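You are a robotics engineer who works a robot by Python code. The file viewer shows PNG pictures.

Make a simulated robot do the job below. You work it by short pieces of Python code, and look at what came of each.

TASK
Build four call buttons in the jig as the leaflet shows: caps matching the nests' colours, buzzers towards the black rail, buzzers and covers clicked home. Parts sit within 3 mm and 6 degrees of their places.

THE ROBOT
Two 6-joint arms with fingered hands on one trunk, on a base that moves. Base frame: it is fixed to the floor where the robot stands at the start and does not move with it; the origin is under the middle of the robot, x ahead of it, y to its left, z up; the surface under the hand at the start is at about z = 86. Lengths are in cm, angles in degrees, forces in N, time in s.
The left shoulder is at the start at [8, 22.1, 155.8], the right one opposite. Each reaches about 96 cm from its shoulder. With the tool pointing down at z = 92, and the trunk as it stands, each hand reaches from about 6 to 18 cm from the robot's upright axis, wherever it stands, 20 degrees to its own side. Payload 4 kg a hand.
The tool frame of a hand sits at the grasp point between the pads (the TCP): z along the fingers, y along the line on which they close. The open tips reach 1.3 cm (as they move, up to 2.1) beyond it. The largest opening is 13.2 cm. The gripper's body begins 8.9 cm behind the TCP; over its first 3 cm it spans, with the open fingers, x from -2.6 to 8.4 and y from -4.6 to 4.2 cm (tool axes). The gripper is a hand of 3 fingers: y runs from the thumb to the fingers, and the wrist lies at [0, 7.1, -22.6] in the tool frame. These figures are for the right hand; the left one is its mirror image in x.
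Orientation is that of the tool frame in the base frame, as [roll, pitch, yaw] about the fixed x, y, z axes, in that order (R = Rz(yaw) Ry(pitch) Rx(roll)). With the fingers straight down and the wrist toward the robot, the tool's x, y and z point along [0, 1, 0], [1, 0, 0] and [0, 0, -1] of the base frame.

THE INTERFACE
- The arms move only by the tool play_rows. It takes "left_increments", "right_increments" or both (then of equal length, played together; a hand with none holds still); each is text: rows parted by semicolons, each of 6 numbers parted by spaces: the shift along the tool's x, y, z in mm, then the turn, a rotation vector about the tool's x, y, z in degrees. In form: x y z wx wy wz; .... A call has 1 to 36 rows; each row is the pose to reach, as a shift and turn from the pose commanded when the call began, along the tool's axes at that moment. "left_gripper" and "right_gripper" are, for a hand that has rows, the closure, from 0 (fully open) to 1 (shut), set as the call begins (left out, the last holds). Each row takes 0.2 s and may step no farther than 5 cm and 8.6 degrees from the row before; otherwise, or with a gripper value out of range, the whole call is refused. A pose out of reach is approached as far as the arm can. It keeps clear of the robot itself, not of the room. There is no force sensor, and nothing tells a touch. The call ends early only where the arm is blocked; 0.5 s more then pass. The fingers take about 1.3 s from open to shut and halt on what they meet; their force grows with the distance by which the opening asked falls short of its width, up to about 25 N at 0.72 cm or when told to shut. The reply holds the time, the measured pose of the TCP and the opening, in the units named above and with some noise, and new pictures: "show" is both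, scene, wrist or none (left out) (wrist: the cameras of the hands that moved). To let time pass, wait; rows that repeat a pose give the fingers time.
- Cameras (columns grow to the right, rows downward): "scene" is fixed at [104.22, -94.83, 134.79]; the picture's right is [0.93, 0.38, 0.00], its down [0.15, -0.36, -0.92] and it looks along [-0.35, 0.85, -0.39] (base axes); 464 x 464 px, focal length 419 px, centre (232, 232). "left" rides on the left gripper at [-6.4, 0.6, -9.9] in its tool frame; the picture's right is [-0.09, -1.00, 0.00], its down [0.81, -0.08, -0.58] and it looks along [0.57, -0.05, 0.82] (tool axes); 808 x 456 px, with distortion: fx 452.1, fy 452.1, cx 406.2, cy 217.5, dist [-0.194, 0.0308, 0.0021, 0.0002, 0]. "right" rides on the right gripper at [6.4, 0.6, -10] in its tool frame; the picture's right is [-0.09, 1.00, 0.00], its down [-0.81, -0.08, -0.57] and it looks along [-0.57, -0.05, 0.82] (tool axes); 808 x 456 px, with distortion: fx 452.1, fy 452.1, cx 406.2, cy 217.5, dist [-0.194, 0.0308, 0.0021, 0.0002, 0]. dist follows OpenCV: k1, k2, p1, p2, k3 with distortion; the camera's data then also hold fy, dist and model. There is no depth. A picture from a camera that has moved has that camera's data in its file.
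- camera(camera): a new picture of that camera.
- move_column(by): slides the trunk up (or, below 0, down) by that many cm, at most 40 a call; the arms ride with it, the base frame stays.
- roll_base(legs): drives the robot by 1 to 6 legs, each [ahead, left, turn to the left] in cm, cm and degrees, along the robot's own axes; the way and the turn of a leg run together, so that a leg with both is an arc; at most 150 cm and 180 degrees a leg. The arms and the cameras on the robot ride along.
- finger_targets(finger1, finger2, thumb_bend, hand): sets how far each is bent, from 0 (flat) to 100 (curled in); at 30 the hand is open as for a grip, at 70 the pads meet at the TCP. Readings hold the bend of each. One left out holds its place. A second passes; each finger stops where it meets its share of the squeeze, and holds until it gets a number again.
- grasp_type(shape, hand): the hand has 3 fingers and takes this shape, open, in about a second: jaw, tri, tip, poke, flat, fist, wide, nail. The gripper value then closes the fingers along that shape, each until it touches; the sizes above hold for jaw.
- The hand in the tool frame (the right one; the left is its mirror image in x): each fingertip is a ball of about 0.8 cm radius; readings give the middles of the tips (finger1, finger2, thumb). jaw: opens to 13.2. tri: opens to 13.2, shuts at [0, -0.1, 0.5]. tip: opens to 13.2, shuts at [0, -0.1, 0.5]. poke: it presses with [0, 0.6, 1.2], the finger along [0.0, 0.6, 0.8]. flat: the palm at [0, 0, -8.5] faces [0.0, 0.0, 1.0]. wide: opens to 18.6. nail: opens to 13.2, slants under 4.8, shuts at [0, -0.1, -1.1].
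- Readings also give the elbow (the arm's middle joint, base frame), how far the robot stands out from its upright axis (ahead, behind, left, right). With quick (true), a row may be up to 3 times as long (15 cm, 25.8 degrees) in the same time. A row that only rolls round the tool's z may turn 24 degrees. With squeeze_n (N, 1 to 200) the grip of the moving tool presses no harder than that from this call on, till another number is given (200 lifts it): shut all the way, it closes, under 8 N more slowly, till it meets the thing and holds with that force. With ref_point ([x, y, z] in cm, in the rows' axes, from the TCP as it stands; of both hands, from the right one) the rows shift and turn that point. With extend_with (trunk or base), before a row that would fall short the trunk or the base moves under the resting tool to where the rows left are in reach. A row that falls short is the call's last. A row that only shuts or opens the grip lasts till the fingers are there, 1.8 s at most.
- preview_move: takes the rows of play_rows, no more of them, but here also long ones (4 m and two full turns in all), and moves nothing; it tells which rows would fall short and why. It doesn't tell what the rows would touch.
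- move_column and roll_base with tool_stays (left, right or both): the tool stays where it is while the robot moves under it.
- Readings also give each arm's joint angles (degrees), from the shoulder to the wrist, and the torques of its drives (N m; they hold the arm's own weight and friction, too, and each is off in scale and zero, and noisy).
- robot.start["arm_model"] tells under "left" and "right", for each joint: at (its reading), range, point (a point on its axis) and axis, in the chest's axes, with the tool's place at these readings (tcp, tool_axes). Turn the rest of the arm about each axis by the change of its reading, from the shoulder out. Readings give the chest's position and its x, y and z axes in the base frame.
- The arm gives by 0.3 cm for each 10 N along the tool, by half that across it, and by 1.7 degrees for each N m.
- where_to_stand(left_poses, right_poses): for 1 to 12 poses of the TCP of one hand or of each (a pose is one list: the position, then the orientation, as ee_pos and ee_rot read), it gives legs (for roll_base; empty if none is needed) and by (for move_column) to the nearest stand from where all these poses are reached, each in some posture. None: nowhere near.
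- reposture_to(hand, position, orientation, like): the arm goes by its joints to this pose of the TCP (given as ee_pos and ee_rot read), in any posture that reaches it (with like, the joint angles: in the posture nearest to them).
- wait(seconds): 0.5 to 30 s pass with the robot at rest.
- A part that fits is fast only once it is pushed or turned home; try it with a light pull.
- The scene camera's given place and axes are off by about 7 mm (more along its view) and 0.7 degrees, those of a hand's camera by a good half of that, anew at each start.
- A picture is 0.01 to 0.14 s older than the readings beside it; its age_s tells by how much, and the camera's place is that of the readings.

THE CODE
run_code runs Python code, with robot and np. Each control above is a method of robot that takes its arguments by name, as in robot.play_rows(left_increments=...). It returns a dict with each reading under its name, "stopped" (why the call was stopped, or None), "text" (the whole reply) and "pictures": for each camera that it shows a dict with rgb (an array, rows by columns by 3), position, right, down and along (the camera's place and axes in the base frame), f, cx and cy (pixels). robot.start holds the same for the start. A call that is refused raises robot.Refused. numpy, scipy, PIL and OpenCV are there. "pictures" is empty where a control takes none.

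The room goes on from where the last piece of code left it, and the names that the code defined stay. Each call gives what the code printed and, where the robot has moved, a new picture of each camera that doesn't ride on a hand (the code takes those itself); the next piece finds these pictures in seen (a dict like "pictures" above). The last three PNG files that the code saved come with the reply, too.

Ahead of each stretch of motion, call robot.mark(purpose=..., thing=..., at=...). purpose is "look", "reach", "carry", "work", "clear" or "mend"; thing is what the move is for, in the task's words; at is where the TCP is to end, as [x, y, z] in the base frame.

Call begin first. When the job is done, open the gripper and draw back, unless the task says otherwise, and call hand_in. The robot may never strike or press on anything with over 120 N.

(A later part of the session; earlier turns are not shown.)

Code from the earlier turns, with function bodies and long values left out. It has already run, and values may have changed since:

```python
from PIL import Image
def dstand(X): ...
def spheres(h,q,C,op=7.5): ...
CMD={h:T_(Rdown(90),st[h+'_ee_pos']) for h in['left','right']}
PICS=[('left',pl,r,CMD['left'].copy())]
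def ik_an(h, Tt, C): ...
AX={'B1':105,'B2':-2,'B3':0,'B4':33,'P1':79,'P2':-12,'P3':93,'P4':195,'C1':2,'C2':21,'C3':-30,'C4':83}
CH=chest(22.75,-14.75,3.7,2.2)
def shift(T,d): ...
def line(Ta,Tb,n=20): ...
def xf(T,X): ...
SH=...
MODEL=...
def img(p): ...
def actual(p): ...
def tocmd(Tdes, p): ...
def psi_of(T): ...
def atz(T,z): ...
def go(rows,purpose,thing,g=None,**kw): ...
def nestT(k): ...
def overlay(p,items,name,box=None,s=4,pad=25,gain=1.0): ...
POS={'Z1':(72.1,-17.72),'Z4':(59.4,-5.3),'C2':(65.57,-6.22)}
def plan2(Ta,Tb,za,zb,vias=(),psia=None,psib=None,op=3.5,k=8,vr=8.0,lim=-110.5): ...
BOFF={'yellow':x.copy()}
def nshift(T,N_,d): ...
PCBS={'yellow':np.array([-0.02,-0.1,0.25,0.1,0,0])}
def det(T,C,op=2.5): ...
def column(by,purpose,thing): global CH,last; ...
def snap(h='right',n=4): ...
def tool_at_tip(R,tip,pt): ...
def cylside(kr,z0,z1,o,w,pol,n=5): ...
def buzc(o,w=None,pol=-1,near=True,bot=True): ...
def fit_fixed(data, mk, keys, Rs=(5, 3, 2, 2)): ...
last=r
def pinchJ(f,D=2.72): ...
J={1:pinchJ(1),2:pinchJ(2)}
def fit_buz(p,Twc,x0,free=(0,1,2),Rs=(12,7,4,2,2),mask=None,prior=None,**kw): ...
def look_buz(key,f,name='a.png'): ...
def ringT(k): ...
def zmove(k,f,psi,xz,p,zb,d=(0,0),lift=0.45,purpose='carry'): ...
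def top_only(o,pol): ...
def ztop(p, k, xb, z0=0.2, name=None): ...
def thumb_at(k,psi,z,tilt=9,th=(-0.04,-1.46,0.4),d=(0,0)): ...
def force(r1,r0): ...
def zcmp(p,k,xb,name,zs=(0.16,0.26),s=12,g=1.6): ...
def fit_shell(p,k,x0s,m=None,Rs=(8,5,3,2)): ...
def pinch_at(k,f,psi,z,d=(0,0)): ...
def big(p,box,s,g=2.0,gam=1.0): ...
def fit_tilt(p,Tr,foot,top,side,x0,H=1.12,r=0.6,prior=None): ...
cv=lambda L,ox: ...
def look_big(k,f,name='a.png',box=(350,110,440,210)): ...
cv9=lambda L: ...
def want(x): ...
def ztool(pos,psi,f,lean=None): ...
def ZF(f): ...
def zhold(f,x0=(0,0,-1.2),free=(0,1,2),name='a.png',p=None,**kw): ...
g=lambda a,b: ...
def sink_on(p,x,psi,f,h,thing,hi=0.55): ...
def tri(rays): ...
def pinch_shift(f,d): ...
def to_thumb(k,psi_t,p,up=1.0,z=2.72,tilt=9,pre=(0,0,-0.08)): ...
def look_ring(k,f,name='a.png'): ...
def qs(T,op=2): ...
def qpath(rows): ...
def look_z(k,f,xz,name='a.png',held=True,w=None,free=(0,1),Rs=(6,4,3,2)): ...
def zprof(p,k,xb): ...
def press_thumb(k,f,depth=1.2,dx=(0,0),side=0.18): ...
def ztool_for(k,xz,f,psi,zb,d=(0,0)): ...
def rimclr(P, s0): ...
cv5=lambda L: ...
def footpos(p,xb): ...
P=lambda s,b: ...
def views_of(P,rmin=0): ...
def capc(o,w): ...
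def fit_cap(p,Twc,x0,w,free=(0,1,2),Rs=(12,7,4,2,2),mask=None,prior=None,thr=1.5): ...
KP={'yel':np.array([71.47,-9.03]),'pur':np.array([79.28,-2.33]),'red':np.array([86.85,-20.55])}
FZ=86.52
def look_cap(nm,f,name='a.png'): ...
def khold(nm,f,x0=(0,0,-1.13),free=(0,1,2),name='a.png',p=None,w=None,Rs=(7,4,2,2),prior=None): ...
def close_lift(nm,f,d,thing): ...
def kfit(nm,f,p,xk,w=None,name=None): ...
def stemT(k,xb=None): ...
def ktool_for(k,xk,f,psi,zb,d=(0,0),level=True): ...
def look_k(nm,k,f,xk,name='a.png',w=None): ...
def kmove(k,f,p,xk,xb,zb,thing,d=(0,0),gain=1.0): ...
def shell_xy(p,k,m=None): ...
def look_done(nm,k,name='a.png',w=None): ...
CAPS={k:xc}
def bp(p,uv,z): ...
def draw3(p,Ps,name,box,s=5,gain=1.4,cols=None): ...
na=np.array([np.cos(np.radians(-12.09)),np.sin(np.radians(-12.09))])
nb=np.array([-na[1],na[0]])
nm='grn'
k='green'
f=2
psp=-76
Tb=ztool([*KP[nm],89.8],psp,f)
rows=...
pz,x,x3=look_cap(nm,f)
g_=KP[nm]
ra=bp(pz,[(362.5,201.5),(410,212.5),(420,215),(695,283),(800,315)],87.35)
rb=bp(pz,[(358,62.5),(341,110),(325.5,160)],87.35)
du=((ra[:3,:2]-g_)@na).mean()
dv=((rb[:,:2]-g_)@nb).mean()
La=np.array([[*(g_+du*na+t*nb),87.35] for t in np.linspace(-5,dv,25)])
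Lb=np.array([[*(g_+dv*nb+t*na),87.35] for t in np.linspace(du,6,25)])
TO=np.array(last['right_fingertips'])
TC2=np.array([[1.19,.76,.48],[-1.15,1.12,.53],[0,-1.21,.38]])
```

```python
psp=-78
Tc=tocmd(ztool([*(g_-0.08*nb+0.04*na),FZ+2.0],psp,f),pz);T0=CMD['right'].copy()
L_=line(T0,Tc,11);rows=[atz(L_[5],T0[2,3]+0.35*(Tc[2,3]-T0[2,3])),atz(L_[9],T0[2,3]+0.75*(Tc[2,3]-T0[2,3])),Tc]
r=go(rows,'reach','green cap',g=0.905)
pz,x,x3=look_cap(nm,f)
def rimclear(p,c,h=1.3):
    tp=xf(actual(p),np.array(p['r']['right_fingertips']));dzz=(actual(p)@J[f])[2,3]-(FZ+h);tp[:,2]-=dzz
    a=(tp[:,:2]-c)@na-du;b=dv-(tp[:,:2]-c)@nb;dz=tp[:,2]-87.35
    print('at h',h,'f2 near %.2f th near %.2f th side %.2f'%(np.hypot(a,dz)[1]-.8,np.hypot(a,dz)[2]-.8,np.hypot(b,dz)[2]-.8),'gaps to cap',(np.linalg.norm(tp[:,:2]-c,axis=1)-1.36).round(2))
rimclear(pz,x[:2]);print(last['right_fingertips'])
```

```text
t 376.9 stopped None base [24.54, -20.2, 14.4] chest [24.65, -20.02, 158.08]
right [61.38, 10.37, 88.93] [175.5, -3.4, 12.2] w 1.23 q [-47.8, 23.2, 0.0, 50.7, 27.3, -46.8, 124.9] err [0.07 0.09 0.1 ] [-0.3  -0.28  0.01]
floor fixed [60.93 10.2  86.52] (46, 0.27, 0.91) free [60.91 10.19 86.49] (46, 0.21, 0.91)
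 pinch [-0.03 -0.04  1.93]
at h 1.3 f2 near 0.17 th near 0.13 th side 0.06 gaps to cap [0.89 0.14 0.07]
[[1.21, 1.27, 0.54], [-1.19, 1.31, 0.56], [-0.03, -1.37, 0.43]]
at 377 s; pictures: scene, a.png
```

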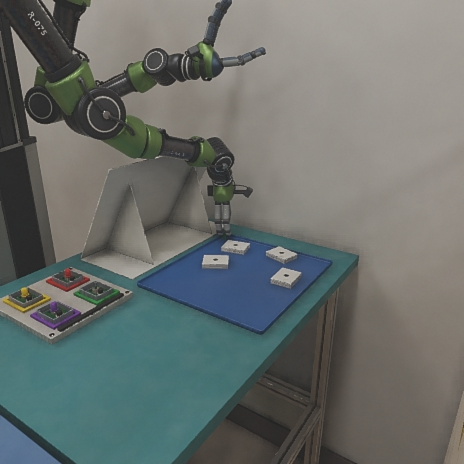

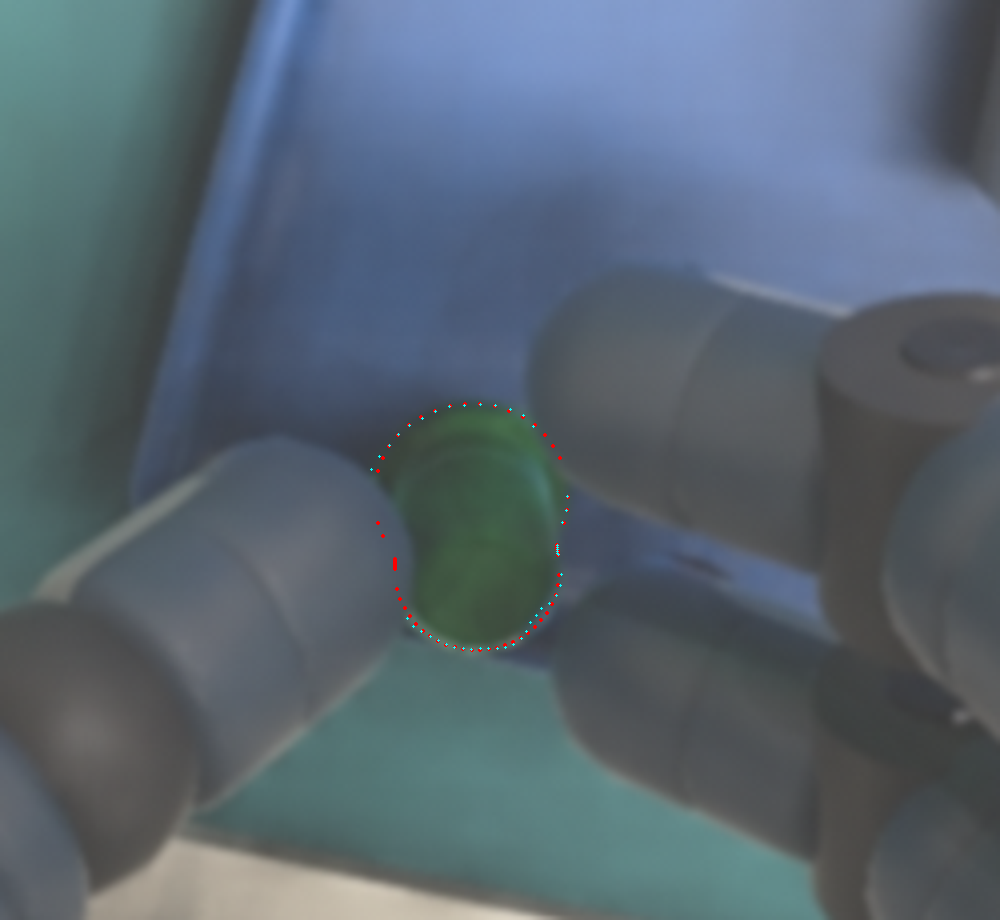

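```python
T0=CMD['right'].copy();g_=x[:2].copy()
r=go([shift(T0,[0.01,0,-0.25]),shift(T0,[0.02,0,-0.5]),shift(T0,[0.02,0,-0.63])],'reach','green cap')
p=snap(n=8);zk=FZ-(actual(p)@J[f])[2,3];print(zk)
p,xk,it=khold(nm,f,x0=(0,0,zk),free=(0,1),p=p,name=None)
overlay(p,[it],'a.png',box=(300,120,480,280),s=6,gain=1.5)
print(last['right_fingertips']);rimclear(p,g_,-zk)
```

```text
t 377.8 stopped None base [24.54, -20.2, 14.4] chest [24.67, -20.05, 158.08]
right [61.37, 10.26, 88.25] [175.5, -3.4, 12.2] w 1.25 q [-47.9, 23.4, 0.0, 49.4, 27.7, -45.7, 124.4] err [ 0.04 -0.02  0.05] [-0.3  -0.28  0.01]
-1.393403821680593
cap in pinch [ 0.08  0.1  -1.39  0.    0.    0.  ] (54, 0.28, 0.83)
[[1.18, 1.32, 0.47], [-1.17, 1.35, 0.43], [-0.03, -1.55, 0.42]]
at h 1.393403821680593 f2 near 0.21 th near 0.01 th side 0.08 gaps to cap [0.8  0.29 0.12]
at 378 s; pictures: scene, a.png
```

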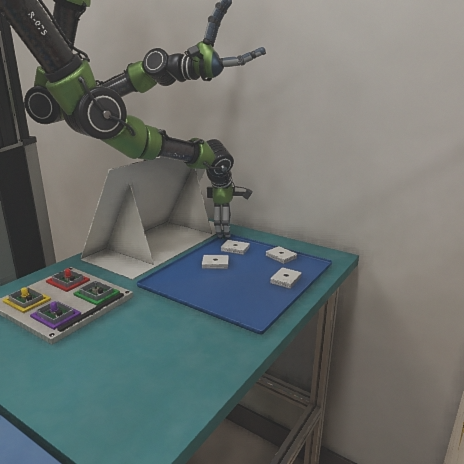

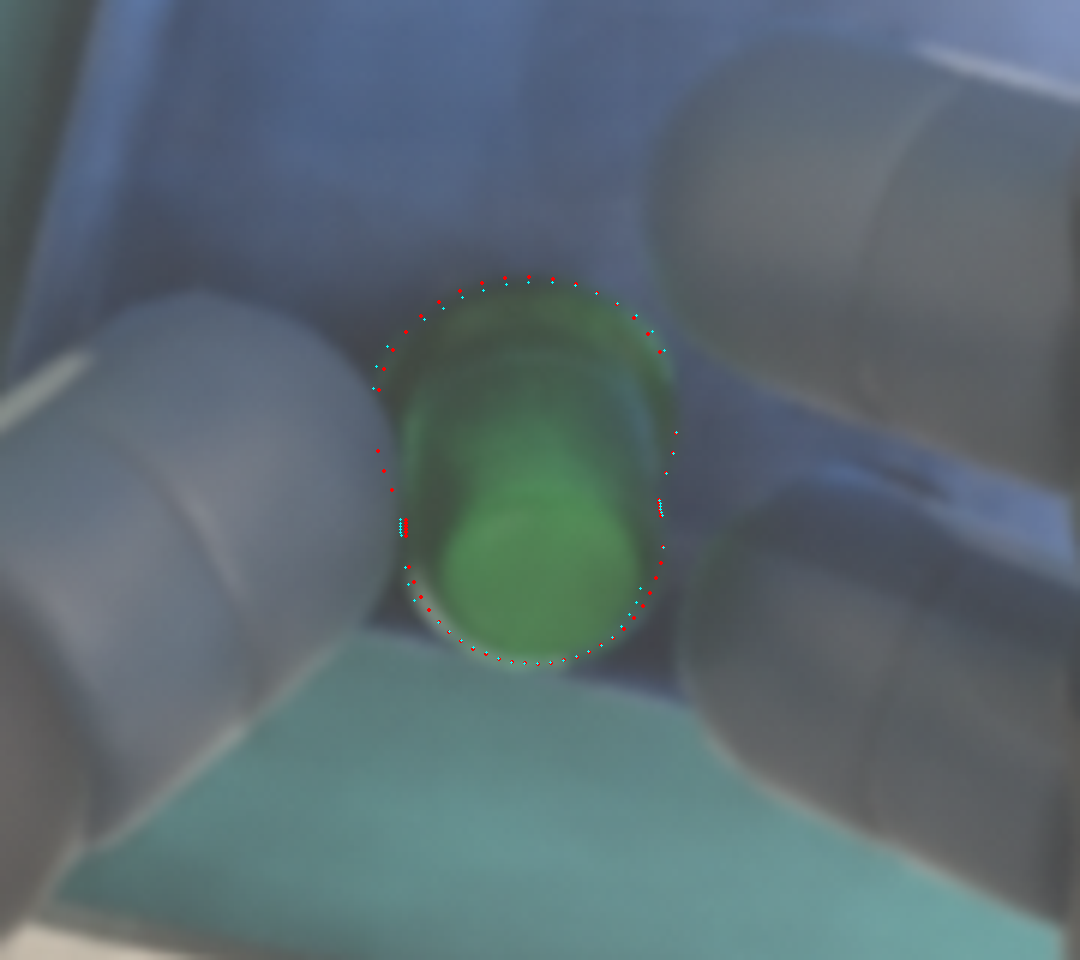

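```python
T2=pinch_shift(f,(0.06,0.04,-0.12))
r=go([T2]*5,'reach','green cap',g=0.96,squeeze_n=2.5)
p=snap(n=8);zk=FZ-(actual(p)@J[f])[2,3];print(zk)
p,xk,it=khold(nm,f,x0=(0,0,zk),free=(0,1,4,5),p=p,name=None,Rs=(5,3,2,2),prior=[.01,.01,.1,.1])
overlay(p,[it],'a.png',box=(300,120,480,280),s=6,gain=1.5)
tp=np.array(last['right_fingertips']);dd=np.linalg.norm(tp[f-1]-tp[2]);print(tp.tolist(),'tip distance',dd)
```

```text
t 379.0 stopped None base [24.54, -20.2, 14.4] chest [24.64, -20.03, 158.08]
right [61.36, 10.36, 88.06] [175.5, -3.4, 12.2] w 0.83 q [-47.9, 23.7, 0.0, 48.6, 28.0, -45.4, 124.0] err [-0.04  0.06 -0.02] [-0.3  -0.28  0.01]
-1.1115108658342905
cap in pinch [ 0.07  0.01 -1.11  0.   -2.05  4.13] (26, 0.36, 1.0)
[[1.22, 1.1, 0.56], [-1.22, 1.22, 0.49], [-0.02, -1.2, 0.3]] tip distance 2.707858932810201
at 379 s; pictures: scene, a.png
```

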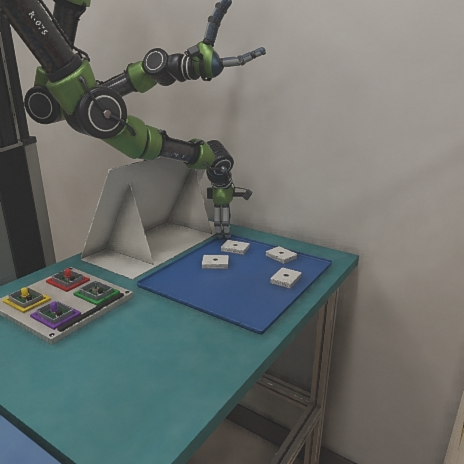

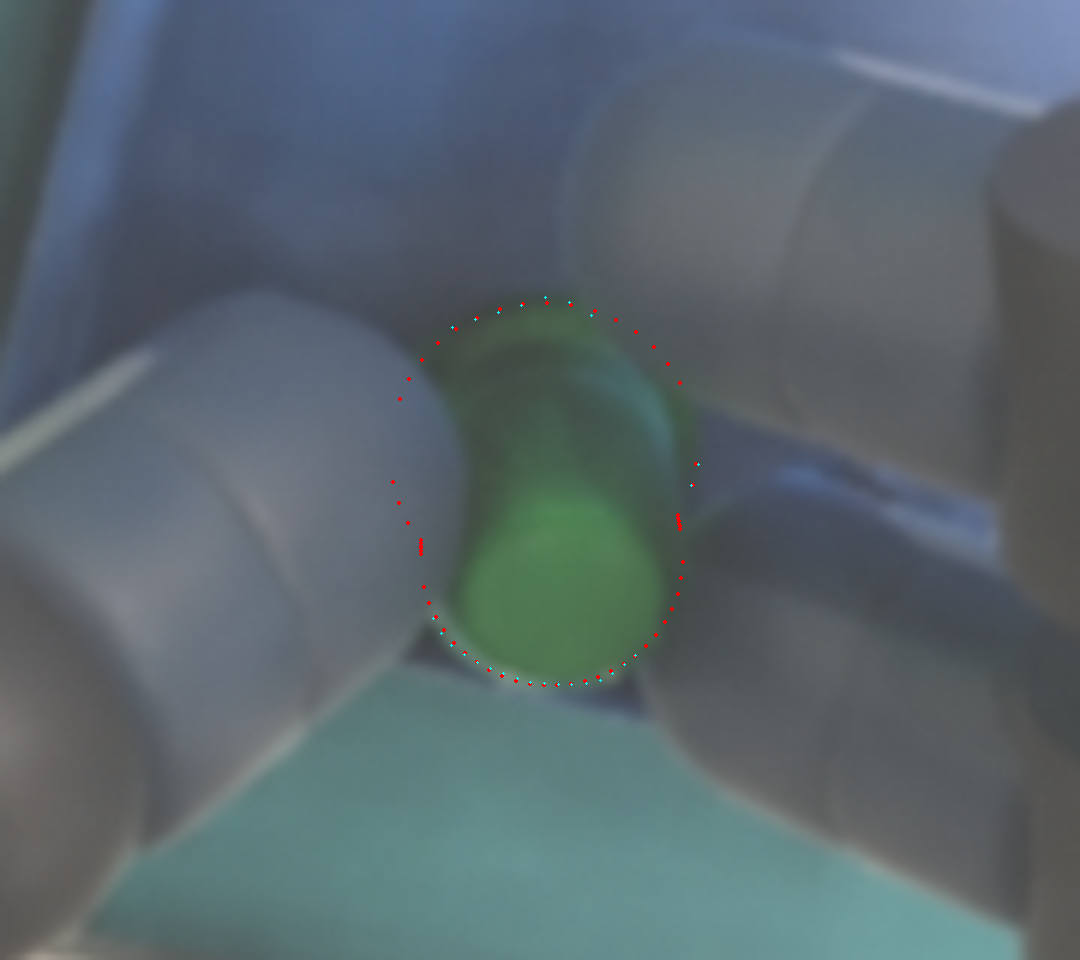

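```python
for i in range(3):
    rr=robot.camera(camera='right');print({k_:rr[k_] for k_ in rr if k_ in('time_s','right_fingertips','right_bend','right_width','right_ee_pos')})
print(last['right_bend'],force(last,pz['r']))
```

```text
{}
{}
{}
dtau [ 0.13  1.15 -0.75 -0.4  -0.02 -0.1   0.16] F [-0.6 -1.   0.3] Jz [ 0.    0.55  0.36  0.02  0.04 -0.01]
[69.0, 68.0, 67.0] [-0.62 -1.02  0.34]
at 379 s; pictures: none, as the robot has not moved
```

```python
T0=CMD['right'].copy()
r=go([shift(T0,[0,0,0.5]),shift(T0,[0.02,-0.02,1.3]),shift(T0,[0.1,-0.1,2.2])],'carry','green cap')
p=snap(n=8)
for z_ in(-1.11,-1.2,-1.3):
    p,xk,it=khold(nm,f,x0=(0.05,0,z_),free=(0,1,4,5),p=p,name=None,Rs=(5,3,2,2),prior=[.01,.01,.1,.1])
p,xk,it=khold(nm,f,x0=(0.05,0,-1.2),free=(0,1,2),p=p,name=None,Rs=(5,3,2,2))
overlay(p,[it],'a.png',box=(300,120,480,280),s=6,gain=1.5);print(last['right_fingertips'])
```

```text
t 380.1 stopped None base [24.54, -20.2, 14.4] chest [24.63, -20.04, 158.08]
right [61.5, 9.82, 90.36] [175.5, -3.4, 12.2] w 0.75 q [-47.6, 21.3, 0.0, 56.2, 26.0, -50.1, 126.8] err [ 0.   -0.38  0.08] [-0.3  -0.28  0.01]
cap in pinch [ 0.16  0.05 -1.11  0.   -2.05  1.58] (28, 0.11, 0.96)
cap in pinch [ 0.13  0.03 -1.2   0.   -1.85  0.33] (28, 0.09, 0.96)
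cap in pinch [ 0.1   0.01 -1.3   0.   -1.57 -1.06] (29, 0.12, 0.93)
cap in pinch [ 0.08  0.03 -1.31  0.    0.    0.  ] (30, 0.15, 0.9)
[[1.21, 0.97, 0.44], [-1.22, 1.22, 0.49], [0.02, -1.22, 0.34]]
at 380 s; pictures: scene, a.png
```

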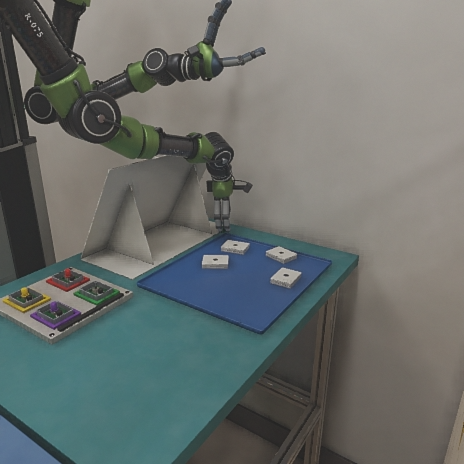

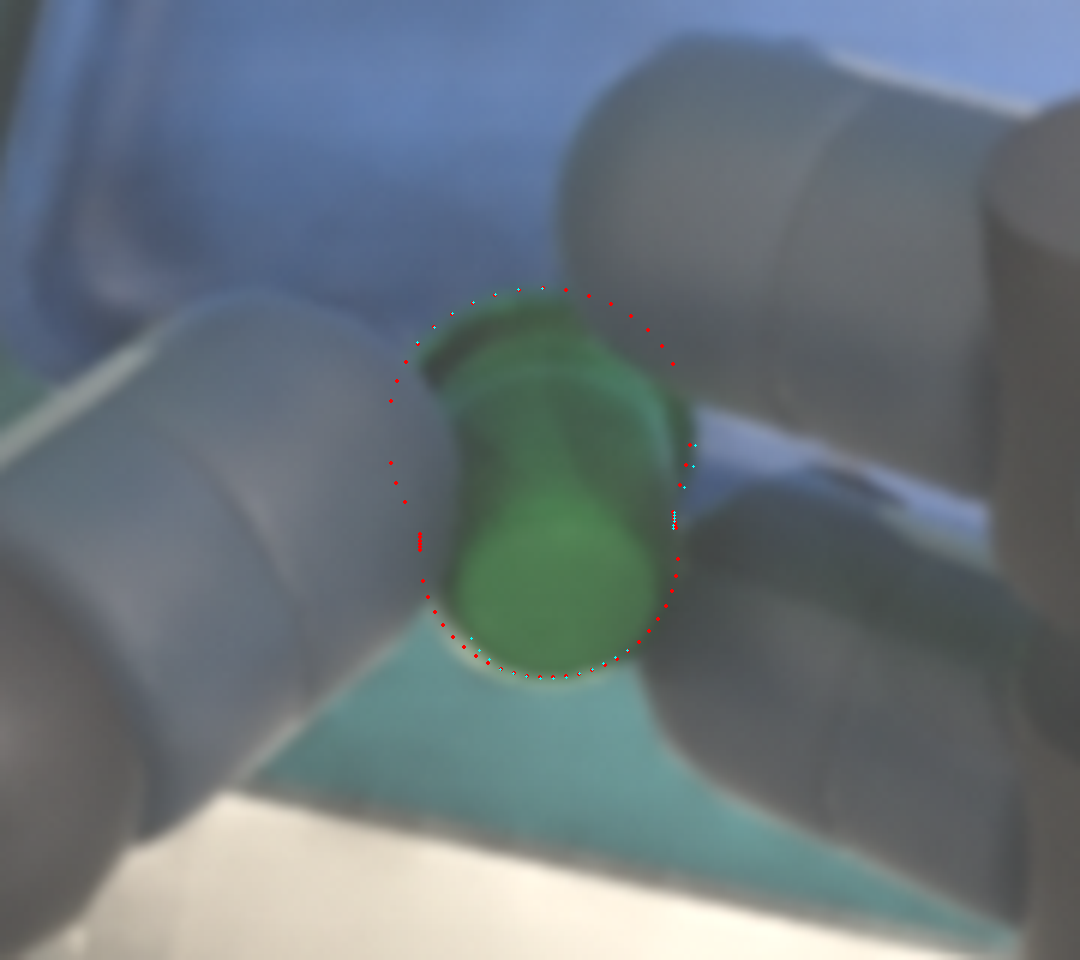

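```python
xk,it=kfit(nm,f,p,[0.13,0.03,-1.2,0,0,0])
psi=-86
Tb=ktool_for(k,xk*[1,1,1,0,.5,.5],f,psi,2.3);print(qs(Tb))
rows,ok=plan2(CMD['right'],Tb,91.8,92.4,vias=[(64.3,2,92.5,-79),(63,-12,92.7,-81),(57,-25.5,92.7,-84)],psia=-78,psib=psi,op=1.6,lim=-109)
print(ok,len(rows));print([ (np.round(T[:3,3],1).tolist(),round(psi_of(T))) for T in rows])
assert ok
r=go(rows,'carry','green cap')
p,xk,xb=look_k(nm,k,f,xk)
xs,_=shell_xy(p,k)
```

```text
cap in pinch [ 0.13  0.03 -1.2   0.   -1.89  0.32] (28, 0.1, 0.96)
m 18 c 4.4 J1   -2 J2  -41 J6  -67 J7   88
rows 15 joint margin 18.0 stand clear 2.2 max dq [5. 6. 0. 7. 1. 3. 5.] tilt 6 
 low z [89.8 90.7 91.  91.2 91.3 91.4 91.4 91.4 91.4 91.4 91.4 91.3 91.2 91.  90.4] 
 q end [ -2. -41.   0. 116.  38. -67.  88.]
True 15
[([61.5, 10.2, 91.2], -78), ([62.5, 8.3, 92.0], -78), ([63.7, 5.2, 92.3], -79), ([64.3, 1.2, 92.5], -79), ([64.1, -2.9, 92.6], -80), ([63.7, -7.0, 92.7], -80), ([63.1, -11.0, 92.7], -81), ([62.3, -15.0, 92.7], -82), ([60.9, -18.8, 92.7], -82), ([59.1, -22.4, 92.7], -83), ([56.7, -25.7, 92.7], -84), ([53.7, -28.4, 92.6], -85), ([50.9, -30.1, 92.5], -86), ([48.9, -31.0, 92.3], -86), ([48.5, -31.2, 91.7], -86)]
t 384.4 stopped None base [24.54, -20.2, 14.4] chest [24.52, -20.27, 158.22]
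right [48.48, -31.26, 91.64] [176.2, -4.1, 4.1] w 0.75 q [-0.4, -41.6, 0.0, 115.9, 38.0, -67.6, 86.6] err [-0.01 -0.06 -0.08] [-0.19  0.13 -0.14]
located [ 48.57 -31.43  91.72] psi -86.13 tilt [ 4.3  -3.52] vs meas [ 0.07  0.07  0.03 -0.01 -0.04  0.  ] vs cmd [ 0.08 -0.23 -0.  ] 103 med 0.14
cap in pinch [ 0.16  0.04 -1.2   0.    0.84  0.3 ] (23, 0.11, 0.96)
board [-0.19  0.    0.18  1.45  0.    0.  ] (41, 0.29, 0.93)
cap foot from stem [ 0.13 -0.18  2.3 ] tilt [-0.34 -1.58]
tips in nest [[1.82, -0.65, 3.88], [-0.43, -1.57, 3.67], [0.07, 1.13, 3.75]]
shell [-0.09  0.04  0.07  0.22  0.    0.  ] (64, 0.23, 1.0)
at 384 s; pictures: scene, a.png
```

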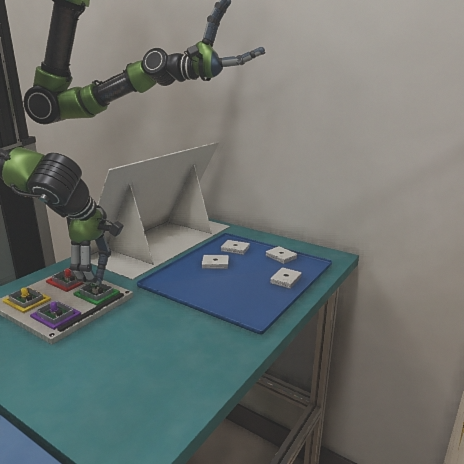

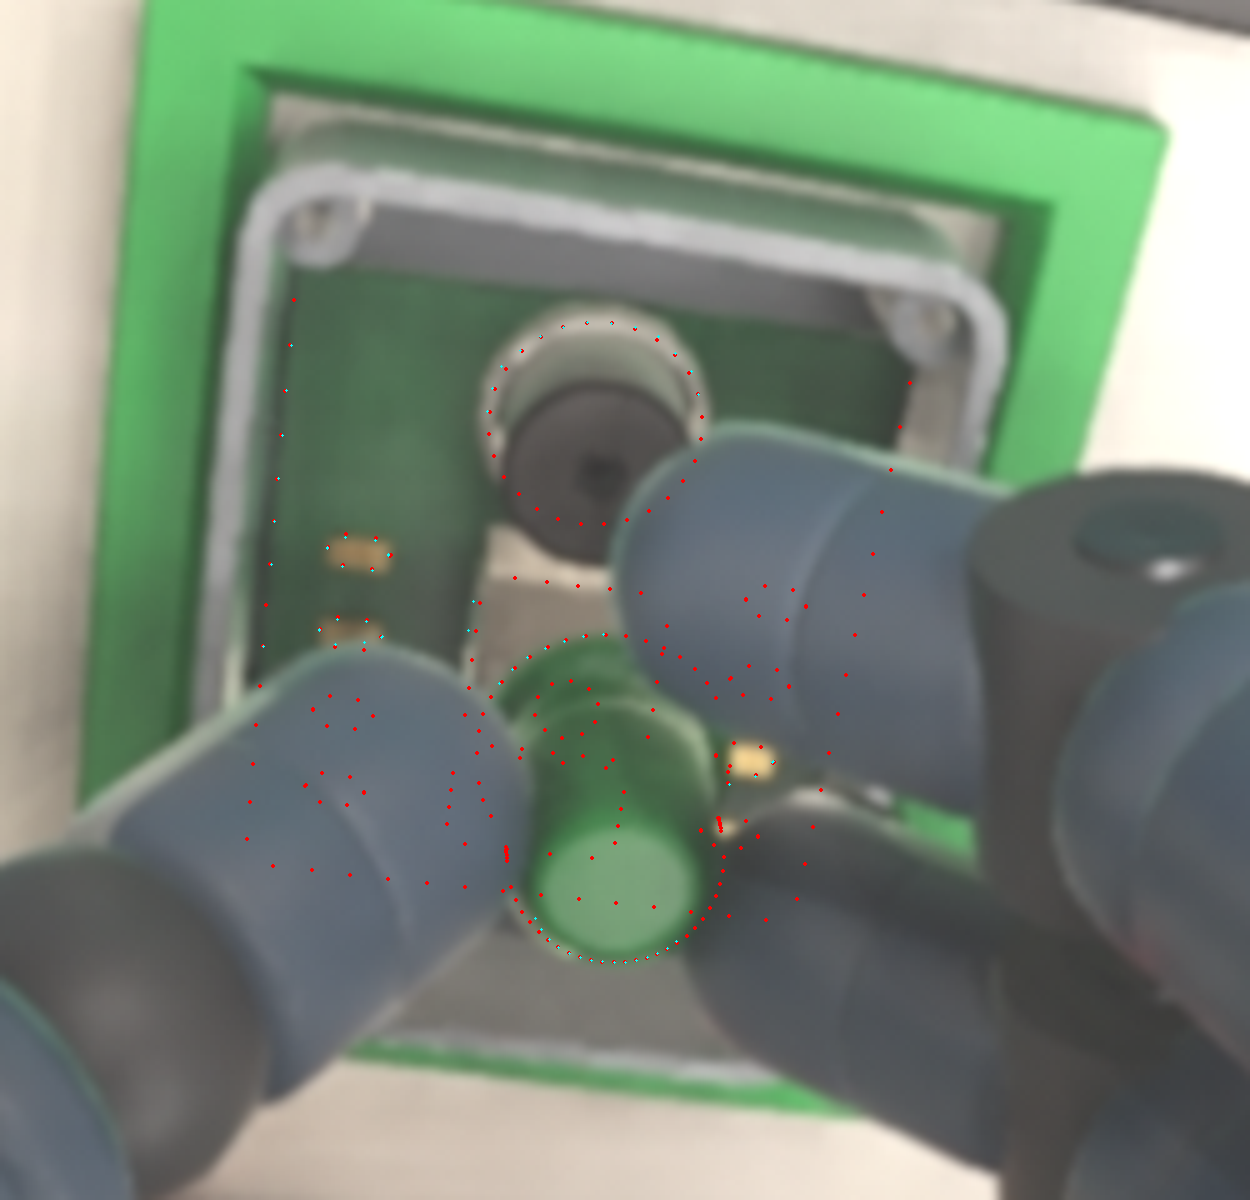

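```python
PCBS[k]=xb.copy();BOFF[k]=xs.copy()
r=kmove(k,f,p,xk,xb,1.85,'green cap',d=(0.05,0.02),gain=0.7)
p,xk,xb=look_k(nm,k,f,xk)
```

```text
t 385.1 stopped None base [24.54, -20.2, 14.4] chest [24.52, -20.28, 158.22]
right [48.6, -31.2, 91.36] [176.2, -4.1, 4.1] w 0.75 q [-1.2, -41.4, 0.0, 115.1, 38.1, -66.8, 86.9] err [ 0.14 -0.15  0.09] [-0.19  0.13 -0.14]
located [ 48.53 -31.31  91.36] psi -86.13 tilt [ 4.27 -3.5 ] vs meas [-0.04  0.05  0.06 -0.01 -0.06 -0.03] vs cmd [ 0.07 -0.26  0.09] 104 med 0.13
cap in pinch [ 0.14  0.06 -1.2   0.    2.19  1.45] (27, 0.1, 0.93)
board [-0.19  0.01  0.18  1.3   0.    0.  ] (37, 0.25, 0.95)
cap foot from stem [ 0.05 -0.05  1.94] tilt [ 0.56 -3.14]
tips in nest [[1.76, -0.54, 3.52], [-0.49, -1.46, 3.32], [0.01, 1.24, 3.39]]
at 385 s; pictures: scene, a.png
```

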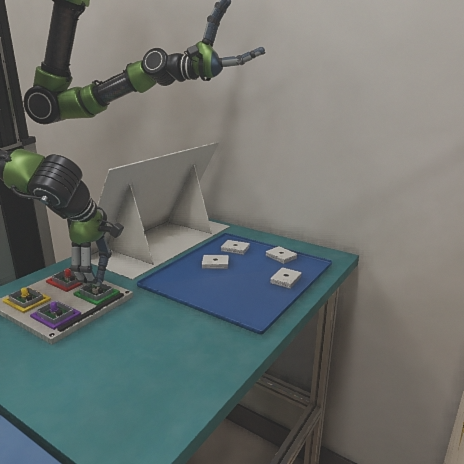

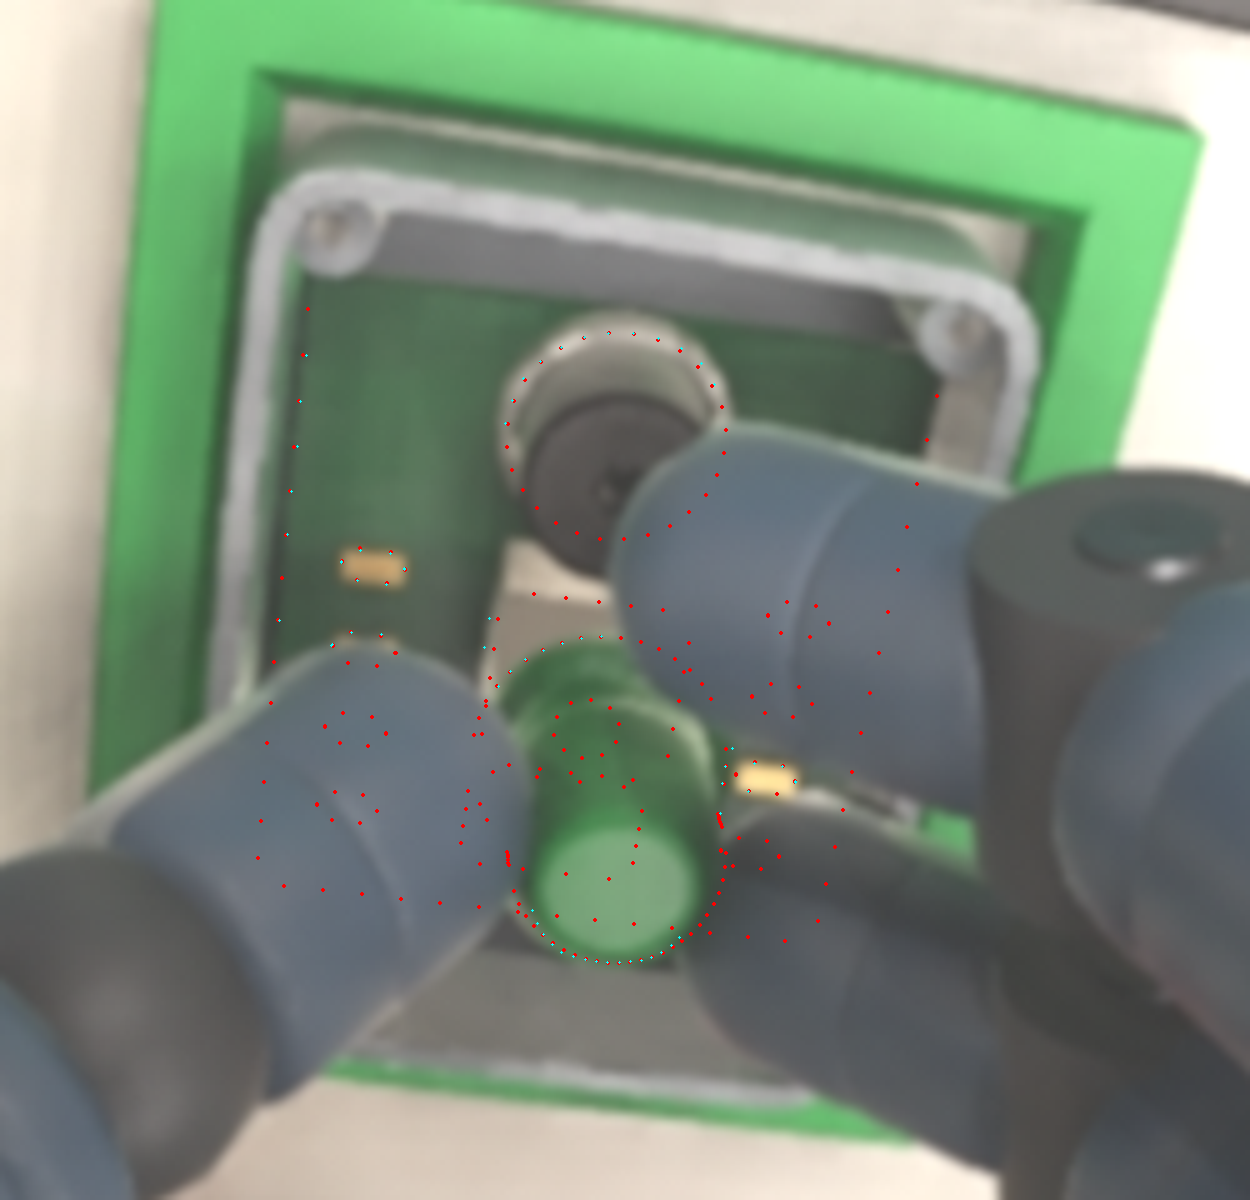

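```python
T0=CMD['right'].copy();S=stemT(k,xb)
r=go([nshift(T0,S,[0,0.07,-0.12]),nshift(T0,S,[0,0.08,-0.3]),nshift(T0,S,[0,0.08,-0.5])],'carry','green cap')
p,xk,xb=look_k(nm,k,f,xk);print(last['right_fingertips'])
```

```text
t 385.9 stopped None base [24.54, -20.2, 14.4] chest [24.52, -20.27, 158.22]
right [48.55, -31.05, 90.86] [176.2, -4.1, 4.1] w 0.75 q [-2.5, -41.0, 0.0, 114.2, 38.1, -65.7, 87.6] err [ 0.07 -0.08  0.09] [-0.19  0.13 -0.14]
located [ 48.57 -31.07  90.89] psi -86.10 tilt [ 4.25 -3.55] vs meas [ 0.05  0.02 -0.02 -0.01 -0.05 -0.01] vs cmd [ 0.09 -0.1   0.12] 107 med 0.11
cap in pinch [ 0.12  0.07 -1.2   0.    1.18  1.69] (26, 0.17, 0.88)
board [-0.21  0.07  0.18  1.5   0.    0.  ] (22, 0.14, 0.77)
cap foot from stem [0.04 0.14 1.48] tilt [ 1.   -2.14]
tips in nest [[1.75, -0.3, 3.05], [-0.5, -1.22, 2.85], [0.0, 1.48, 2.92]]
[[1.21, 0.97, 0.44], [-1.22, 1.22, 0.49], [0.02, -1.22, 0.34]]
at 386 s; pictures: scene, a.png
```

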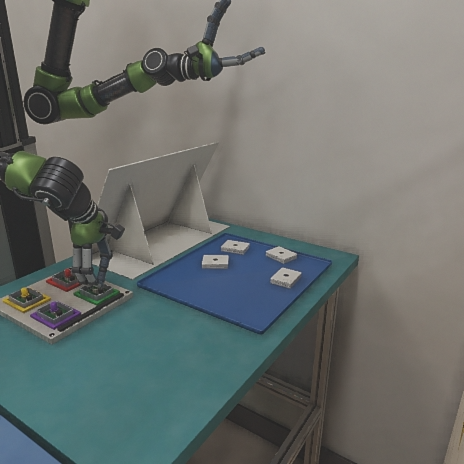

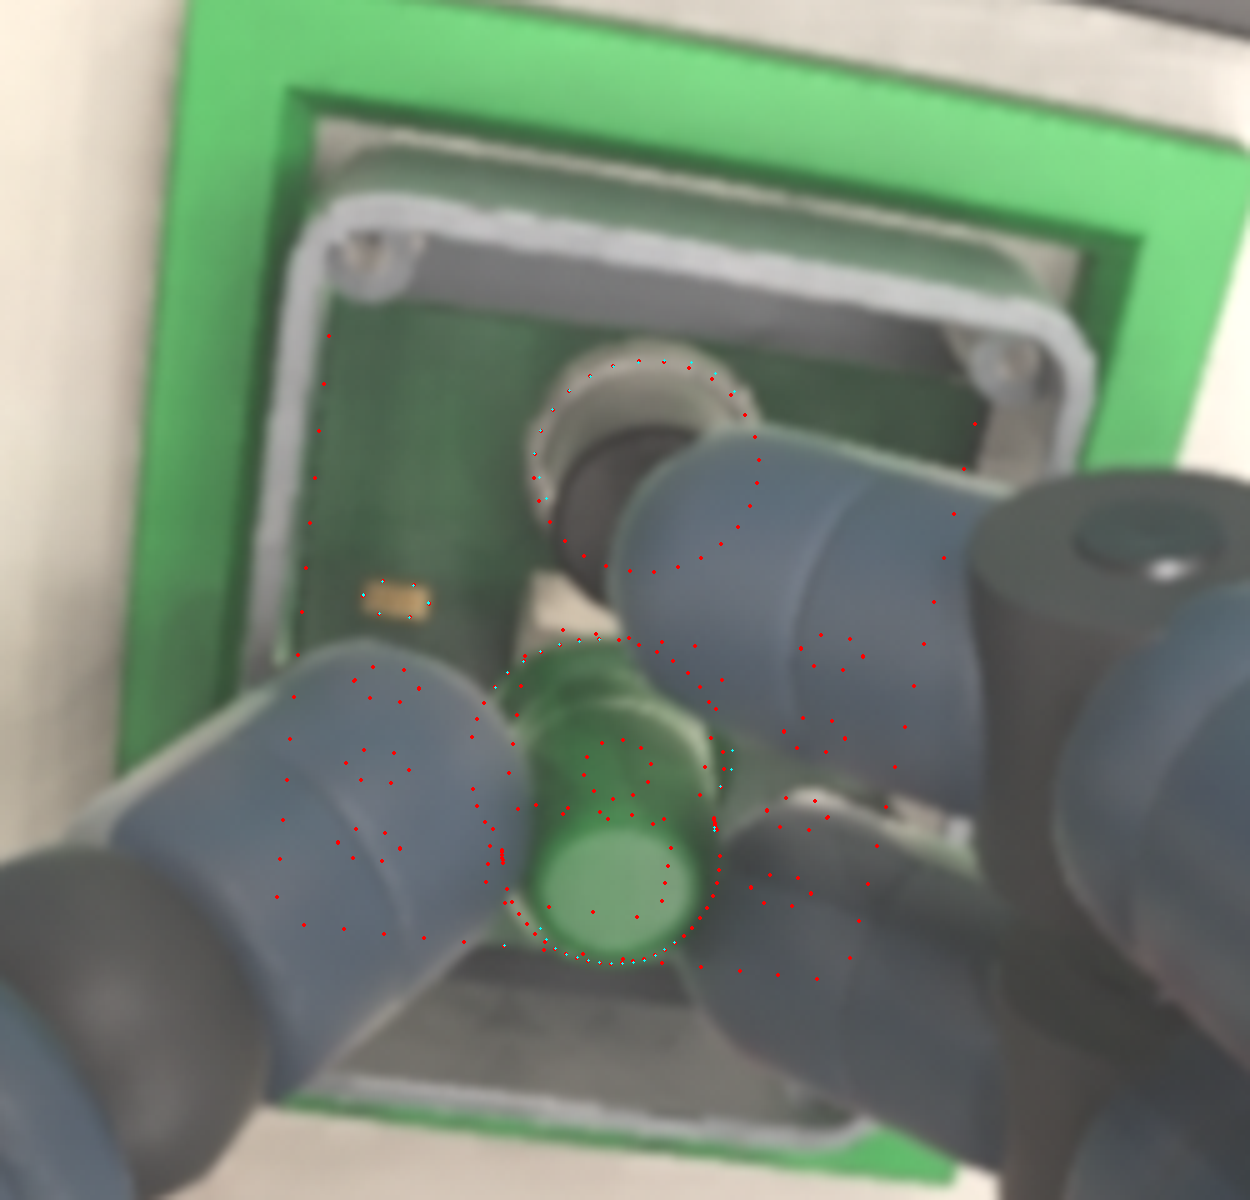

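```python
PCBS[k]=xb.copy();T0=CMD['right'].copy();S=nestT(k)
r=go([nshift(T0,S,[0.04,-0.05,-0.18]),nshift(T0,S,[0.12,-0.09,-0.38])],'carry','green cap')
p,xk,xb=look_k(nm,k,f,xk);print(last['right_fingertips'])
xs,_=shell_xy(p,k)
```

```text
t 386.7 stopped None base [24.54, -20.2, 14.4] chest [24.51, -20.26, 158.22]
right [48.65, -31.11, 90.64] [176.2, -4.0, 4.2] w 0.8 q [-1.8, -40.7, 0.0, 113.5, 38.3, -65.7, 86.8] err [ 0.07 -0.02  0.25] [-0.18  0.04 -0.24]
located [ 48.67 -31.14  90.59] psi -86.18 tilt [ 4.25 -3.53] vs meas [ 0.06  0.08  0.08 -0.01 -0.03  0.03] vs cmd [ 0.09 -0.05  0.2 ] 100 med 0.15
cap in pinch [ 0.01  0.11 -1.2   0.    4.24  2.67] (26, 0.22, 0.85)
board [-0.21  0.08  0.18  1.22  0.    0.  ] (21, 0.13, 0.95)
cap foot from stem [0.04 0.14 1.17] tilt [ 1.38 -5.34]
tips in nest [[1.85, -0.34, 2.75], [-0.45, -1.16, 2.58], [0.11, 1.43, 2.62]]
[[1.21, 0.97, 0.44], [-1.24, 1.11, 0.45], [0.02, -1.22, 0.34]]
shell [-0.07  0.04  0.07  0.03  0.    0.  ] (67, 0.25, 0.96)
at 387 s; pictures: scene, a.png
```

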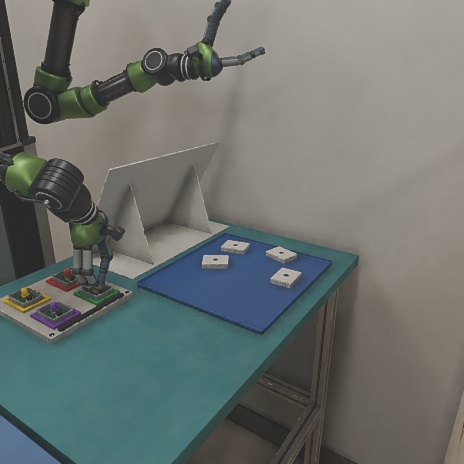

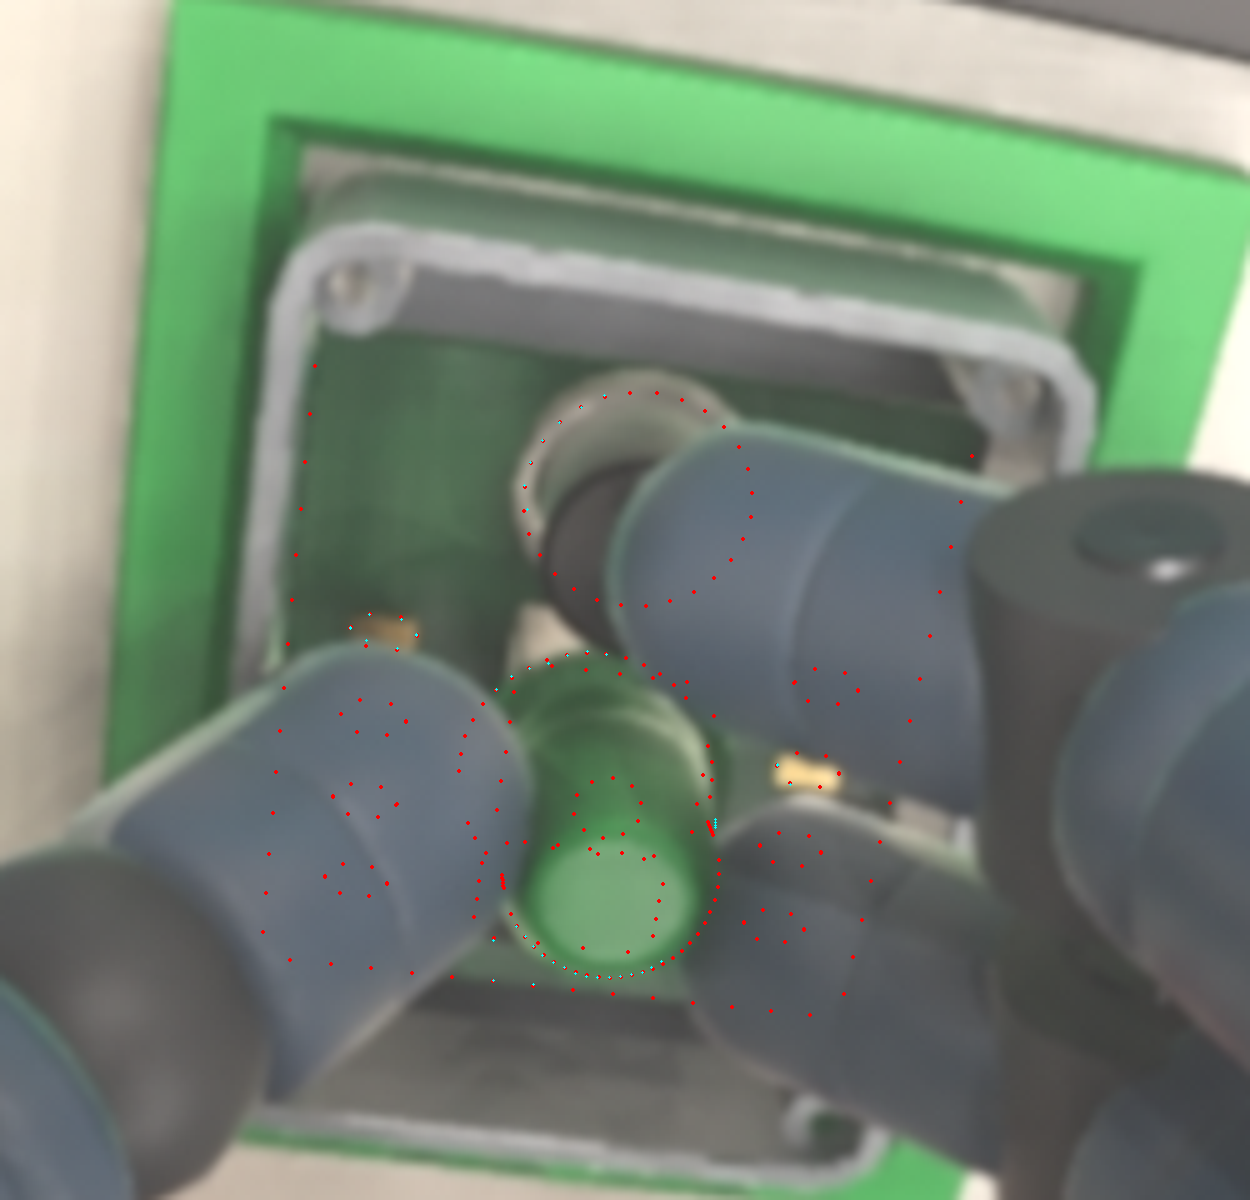

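```python
print(force(last,PICS[-2][2]))
PCBS[k]=xb.copy()
T0=CMD['right'].copy()
r=go([T0,T0,shift(T0,[0,0,0.6]),shift(T0,[0,0,1.5]),shift(T0,[0,0,2.2])],'clear','green cap',g=0.87,squeeze_n=12)
p,xb,xs,xc=look_done(nm,k)
```

```text
dtau [ 1.97 -1.52 -0.85 -0.9  -0.1  -0.13 -0.12] F [0.7 5.1 0.2] Jz [ 0.    0.13  0.34  0.05  0.01 -0.01]
[0.65 5.05 0.18]
t 388.8 stopped None base [24.54, -20.2, 14.4] chest [24.51, -20.27, 158.22]
right [48.56, -31.13, 92.66] [176.2, -4.1, 4.1] w 1.88 q [-1.7, -42.0, 0.0, 117.6, 37.5, -68.1, 88.6] err [-0.02 -0.04  0.07] [-0.19  0.13 -0.14]
located [ 48.66 -31.18  92.67] psi -86.14 tilt [ 4.3  -3.52] vs meas [ 0.02  0.08  0.01 -0.01 -0.04 -0.04] vs cmd [ 0.08 -0.09  0.08] 107 med 0.15
board [-0.21  0.08  0.18  1.08  0.    0.  ] (66, 0.14, 1.0)
shell [-0.08  0.04  0.07  0.19  0.    0.  ] (73, 0.22, 0.97)
cap on stem (z fixed) [ 0.02 -0.04  1.03  0.    0.64 -1.67] (56, 0.26, 0.91)
   z free [ 0.04 -0.04  1.06] (55, 0.3, 0.95)
at 389 s; pictures: scene, a.png
```

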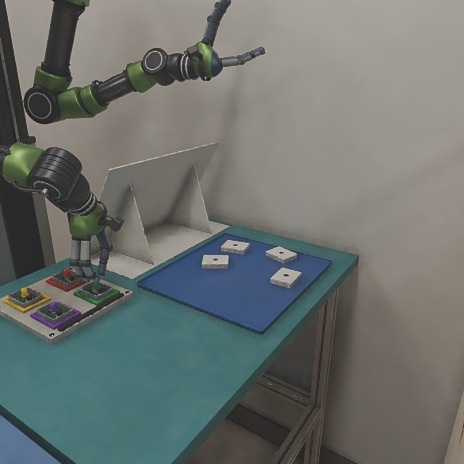

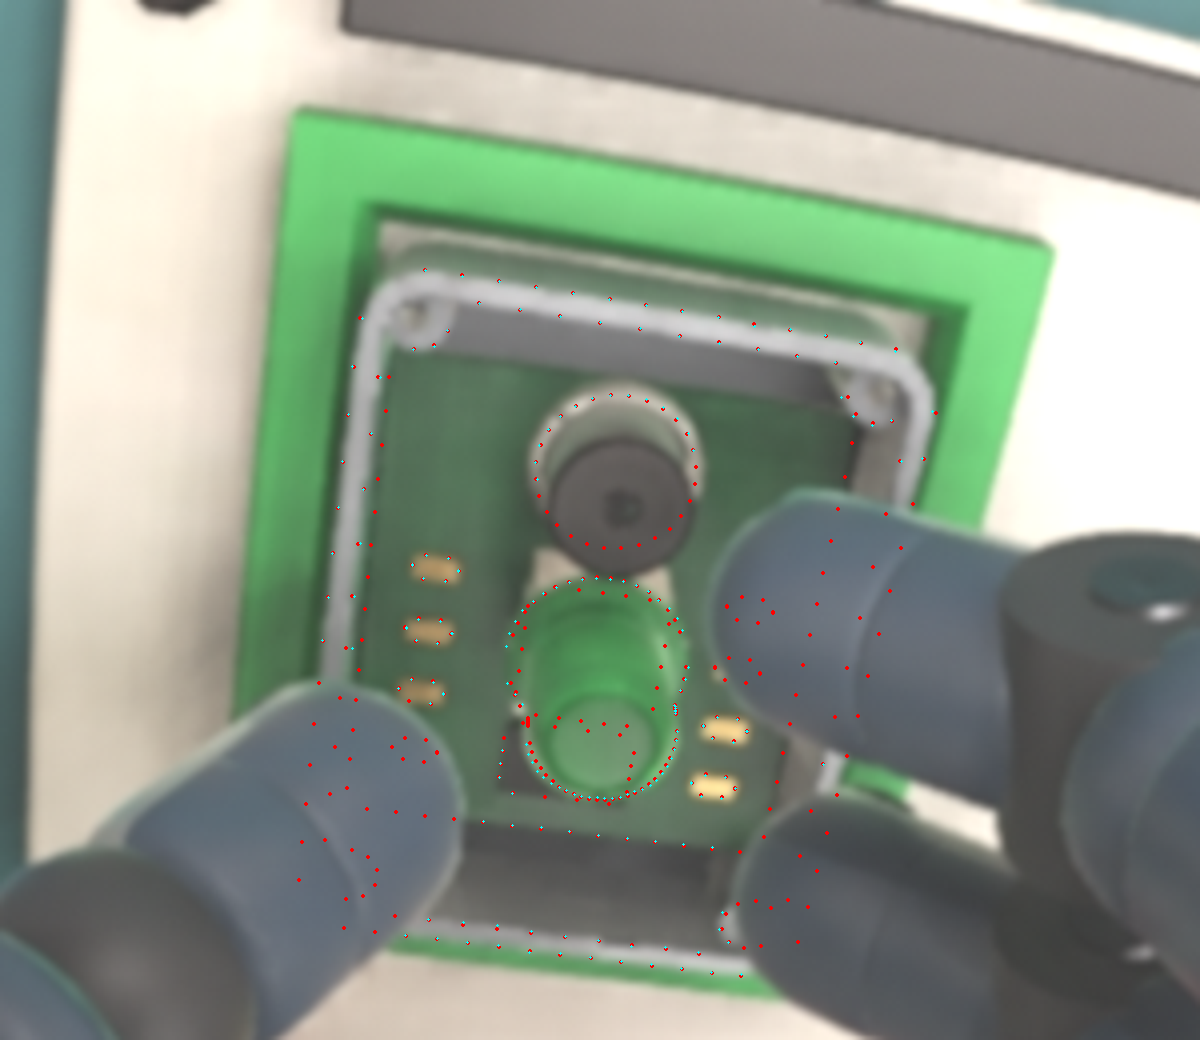

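```python
PCBS[k]=xb.copy();BOFF[k]=xs.copy();CAPS[k]=xc.copy()
print({a:round(float(b),3) for a,b in SH.items()})
print([ (c.get('name'),c['pol'],c['w'],len(c['f'](SH)[0])) for c in MODEL['cover']])
for c in('C1','C2','C3','C4'):print(c,POS[c],AX[c],[(a,b) for a,b,_ in views_of([*POS[c][:2],87.6])[:10]])
```

```text
{'bL': 6.026, 'bW': 4.624, 'bH': 1.348, 'pL': 4.377, 'pW': 4.013, 'pT': 0.16, 'rx': 1.491, 'rr': 0.686, 'rh': 0.412, 'sx': 0.014, 'sw': 1.209, 'sh': 1.006, 'th': 1.6, 'tr': 0.2, 'nL': 7.724, 'nW': 6.317, 'nl': 6.103, 'nw': 4.693, 'nH': 0.547, 'cL': 6.4, 'cW': 5.2, 'cH': 1.7, 'cr': 0.62, 'zr': 0.594, 'zH': 1.15, 'kr': 0.595, 'kf': 0.745, 'kH': 1.754, 'kt': 0.217, 'tipr': 0.8, 'bB': -0.15, 'pu': 9.996, 'pv': 10.187, 'zero': 0.0, 'px0': -1.504, 'pdx': 0.607, 'py': 1.419, 'pl': 0.227, 'pw': 0.417, 'chx': -1.453, 'chl': 0.716, 'chw': 1.214, 'chh': 0.203, 'bl': 5.634, 'bw': 4.231, 'qx': 2.583, 'qy': 1.877, 'qr': 0.263, 'qh': 1.109, 'qi': 0.11, 'zh': 0.133, 'zr2': 0.548, 'kq': 0.479, 'ktr': 0.389, 'ktz': 1.575}
[('top0', 1, array([0.6, 0.4, 0. ]), 14), ('top1', 1, array([0.6, 0.4, 0. ]), 14), ('top2', 1, array([0.6, 0.4, 0. ]), 14), ('top3', 1, array([0.6, 0.4, 0. ]), 14), ('hole', -1, array([0.33, 0.34, 0.33]), 28)]
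C1 (np.float64(67.10337638275574), np.float64(4.2455068535354314)) 2 [(16.4, 145), (16.4, 146), (19.6, 183), (19.7, 179), (21.4, 44), (21.5, 43), (22.6, 45)]
C2 (65.57, -6.22) 21 [(17.1, 11), (17.1, 12), (17.3, 42), (21.1, 160), (21.1, 161), (21.9, 144), (22.0, 147), (22.2, 162), (22.3, 159), (23.7, 7)]
C3 (np.float64(80.24187674213948), np.float64(4.058414640674769)) -30 [(16.3, 181), (16.3, 182), (16.4, 180), (17.6, 179), (20.5, 43), (20.6, 44), (21.7, 45), (22.1, 171), (22.2, 174), (22.4, 42)]
C4 (np.float64(84.65498566820665), np.float64(-7.801794685583161)) 83 [(12.9, 180), (12.9, 181), (13.0, 182), (14.7, 179), (14.7, 183), (19.1, 81), (19.6, 191), (23.1, 24), (23.2, 25), (23.2, 26)]
at 389 s; pictures: none, as the robot has not moved
```

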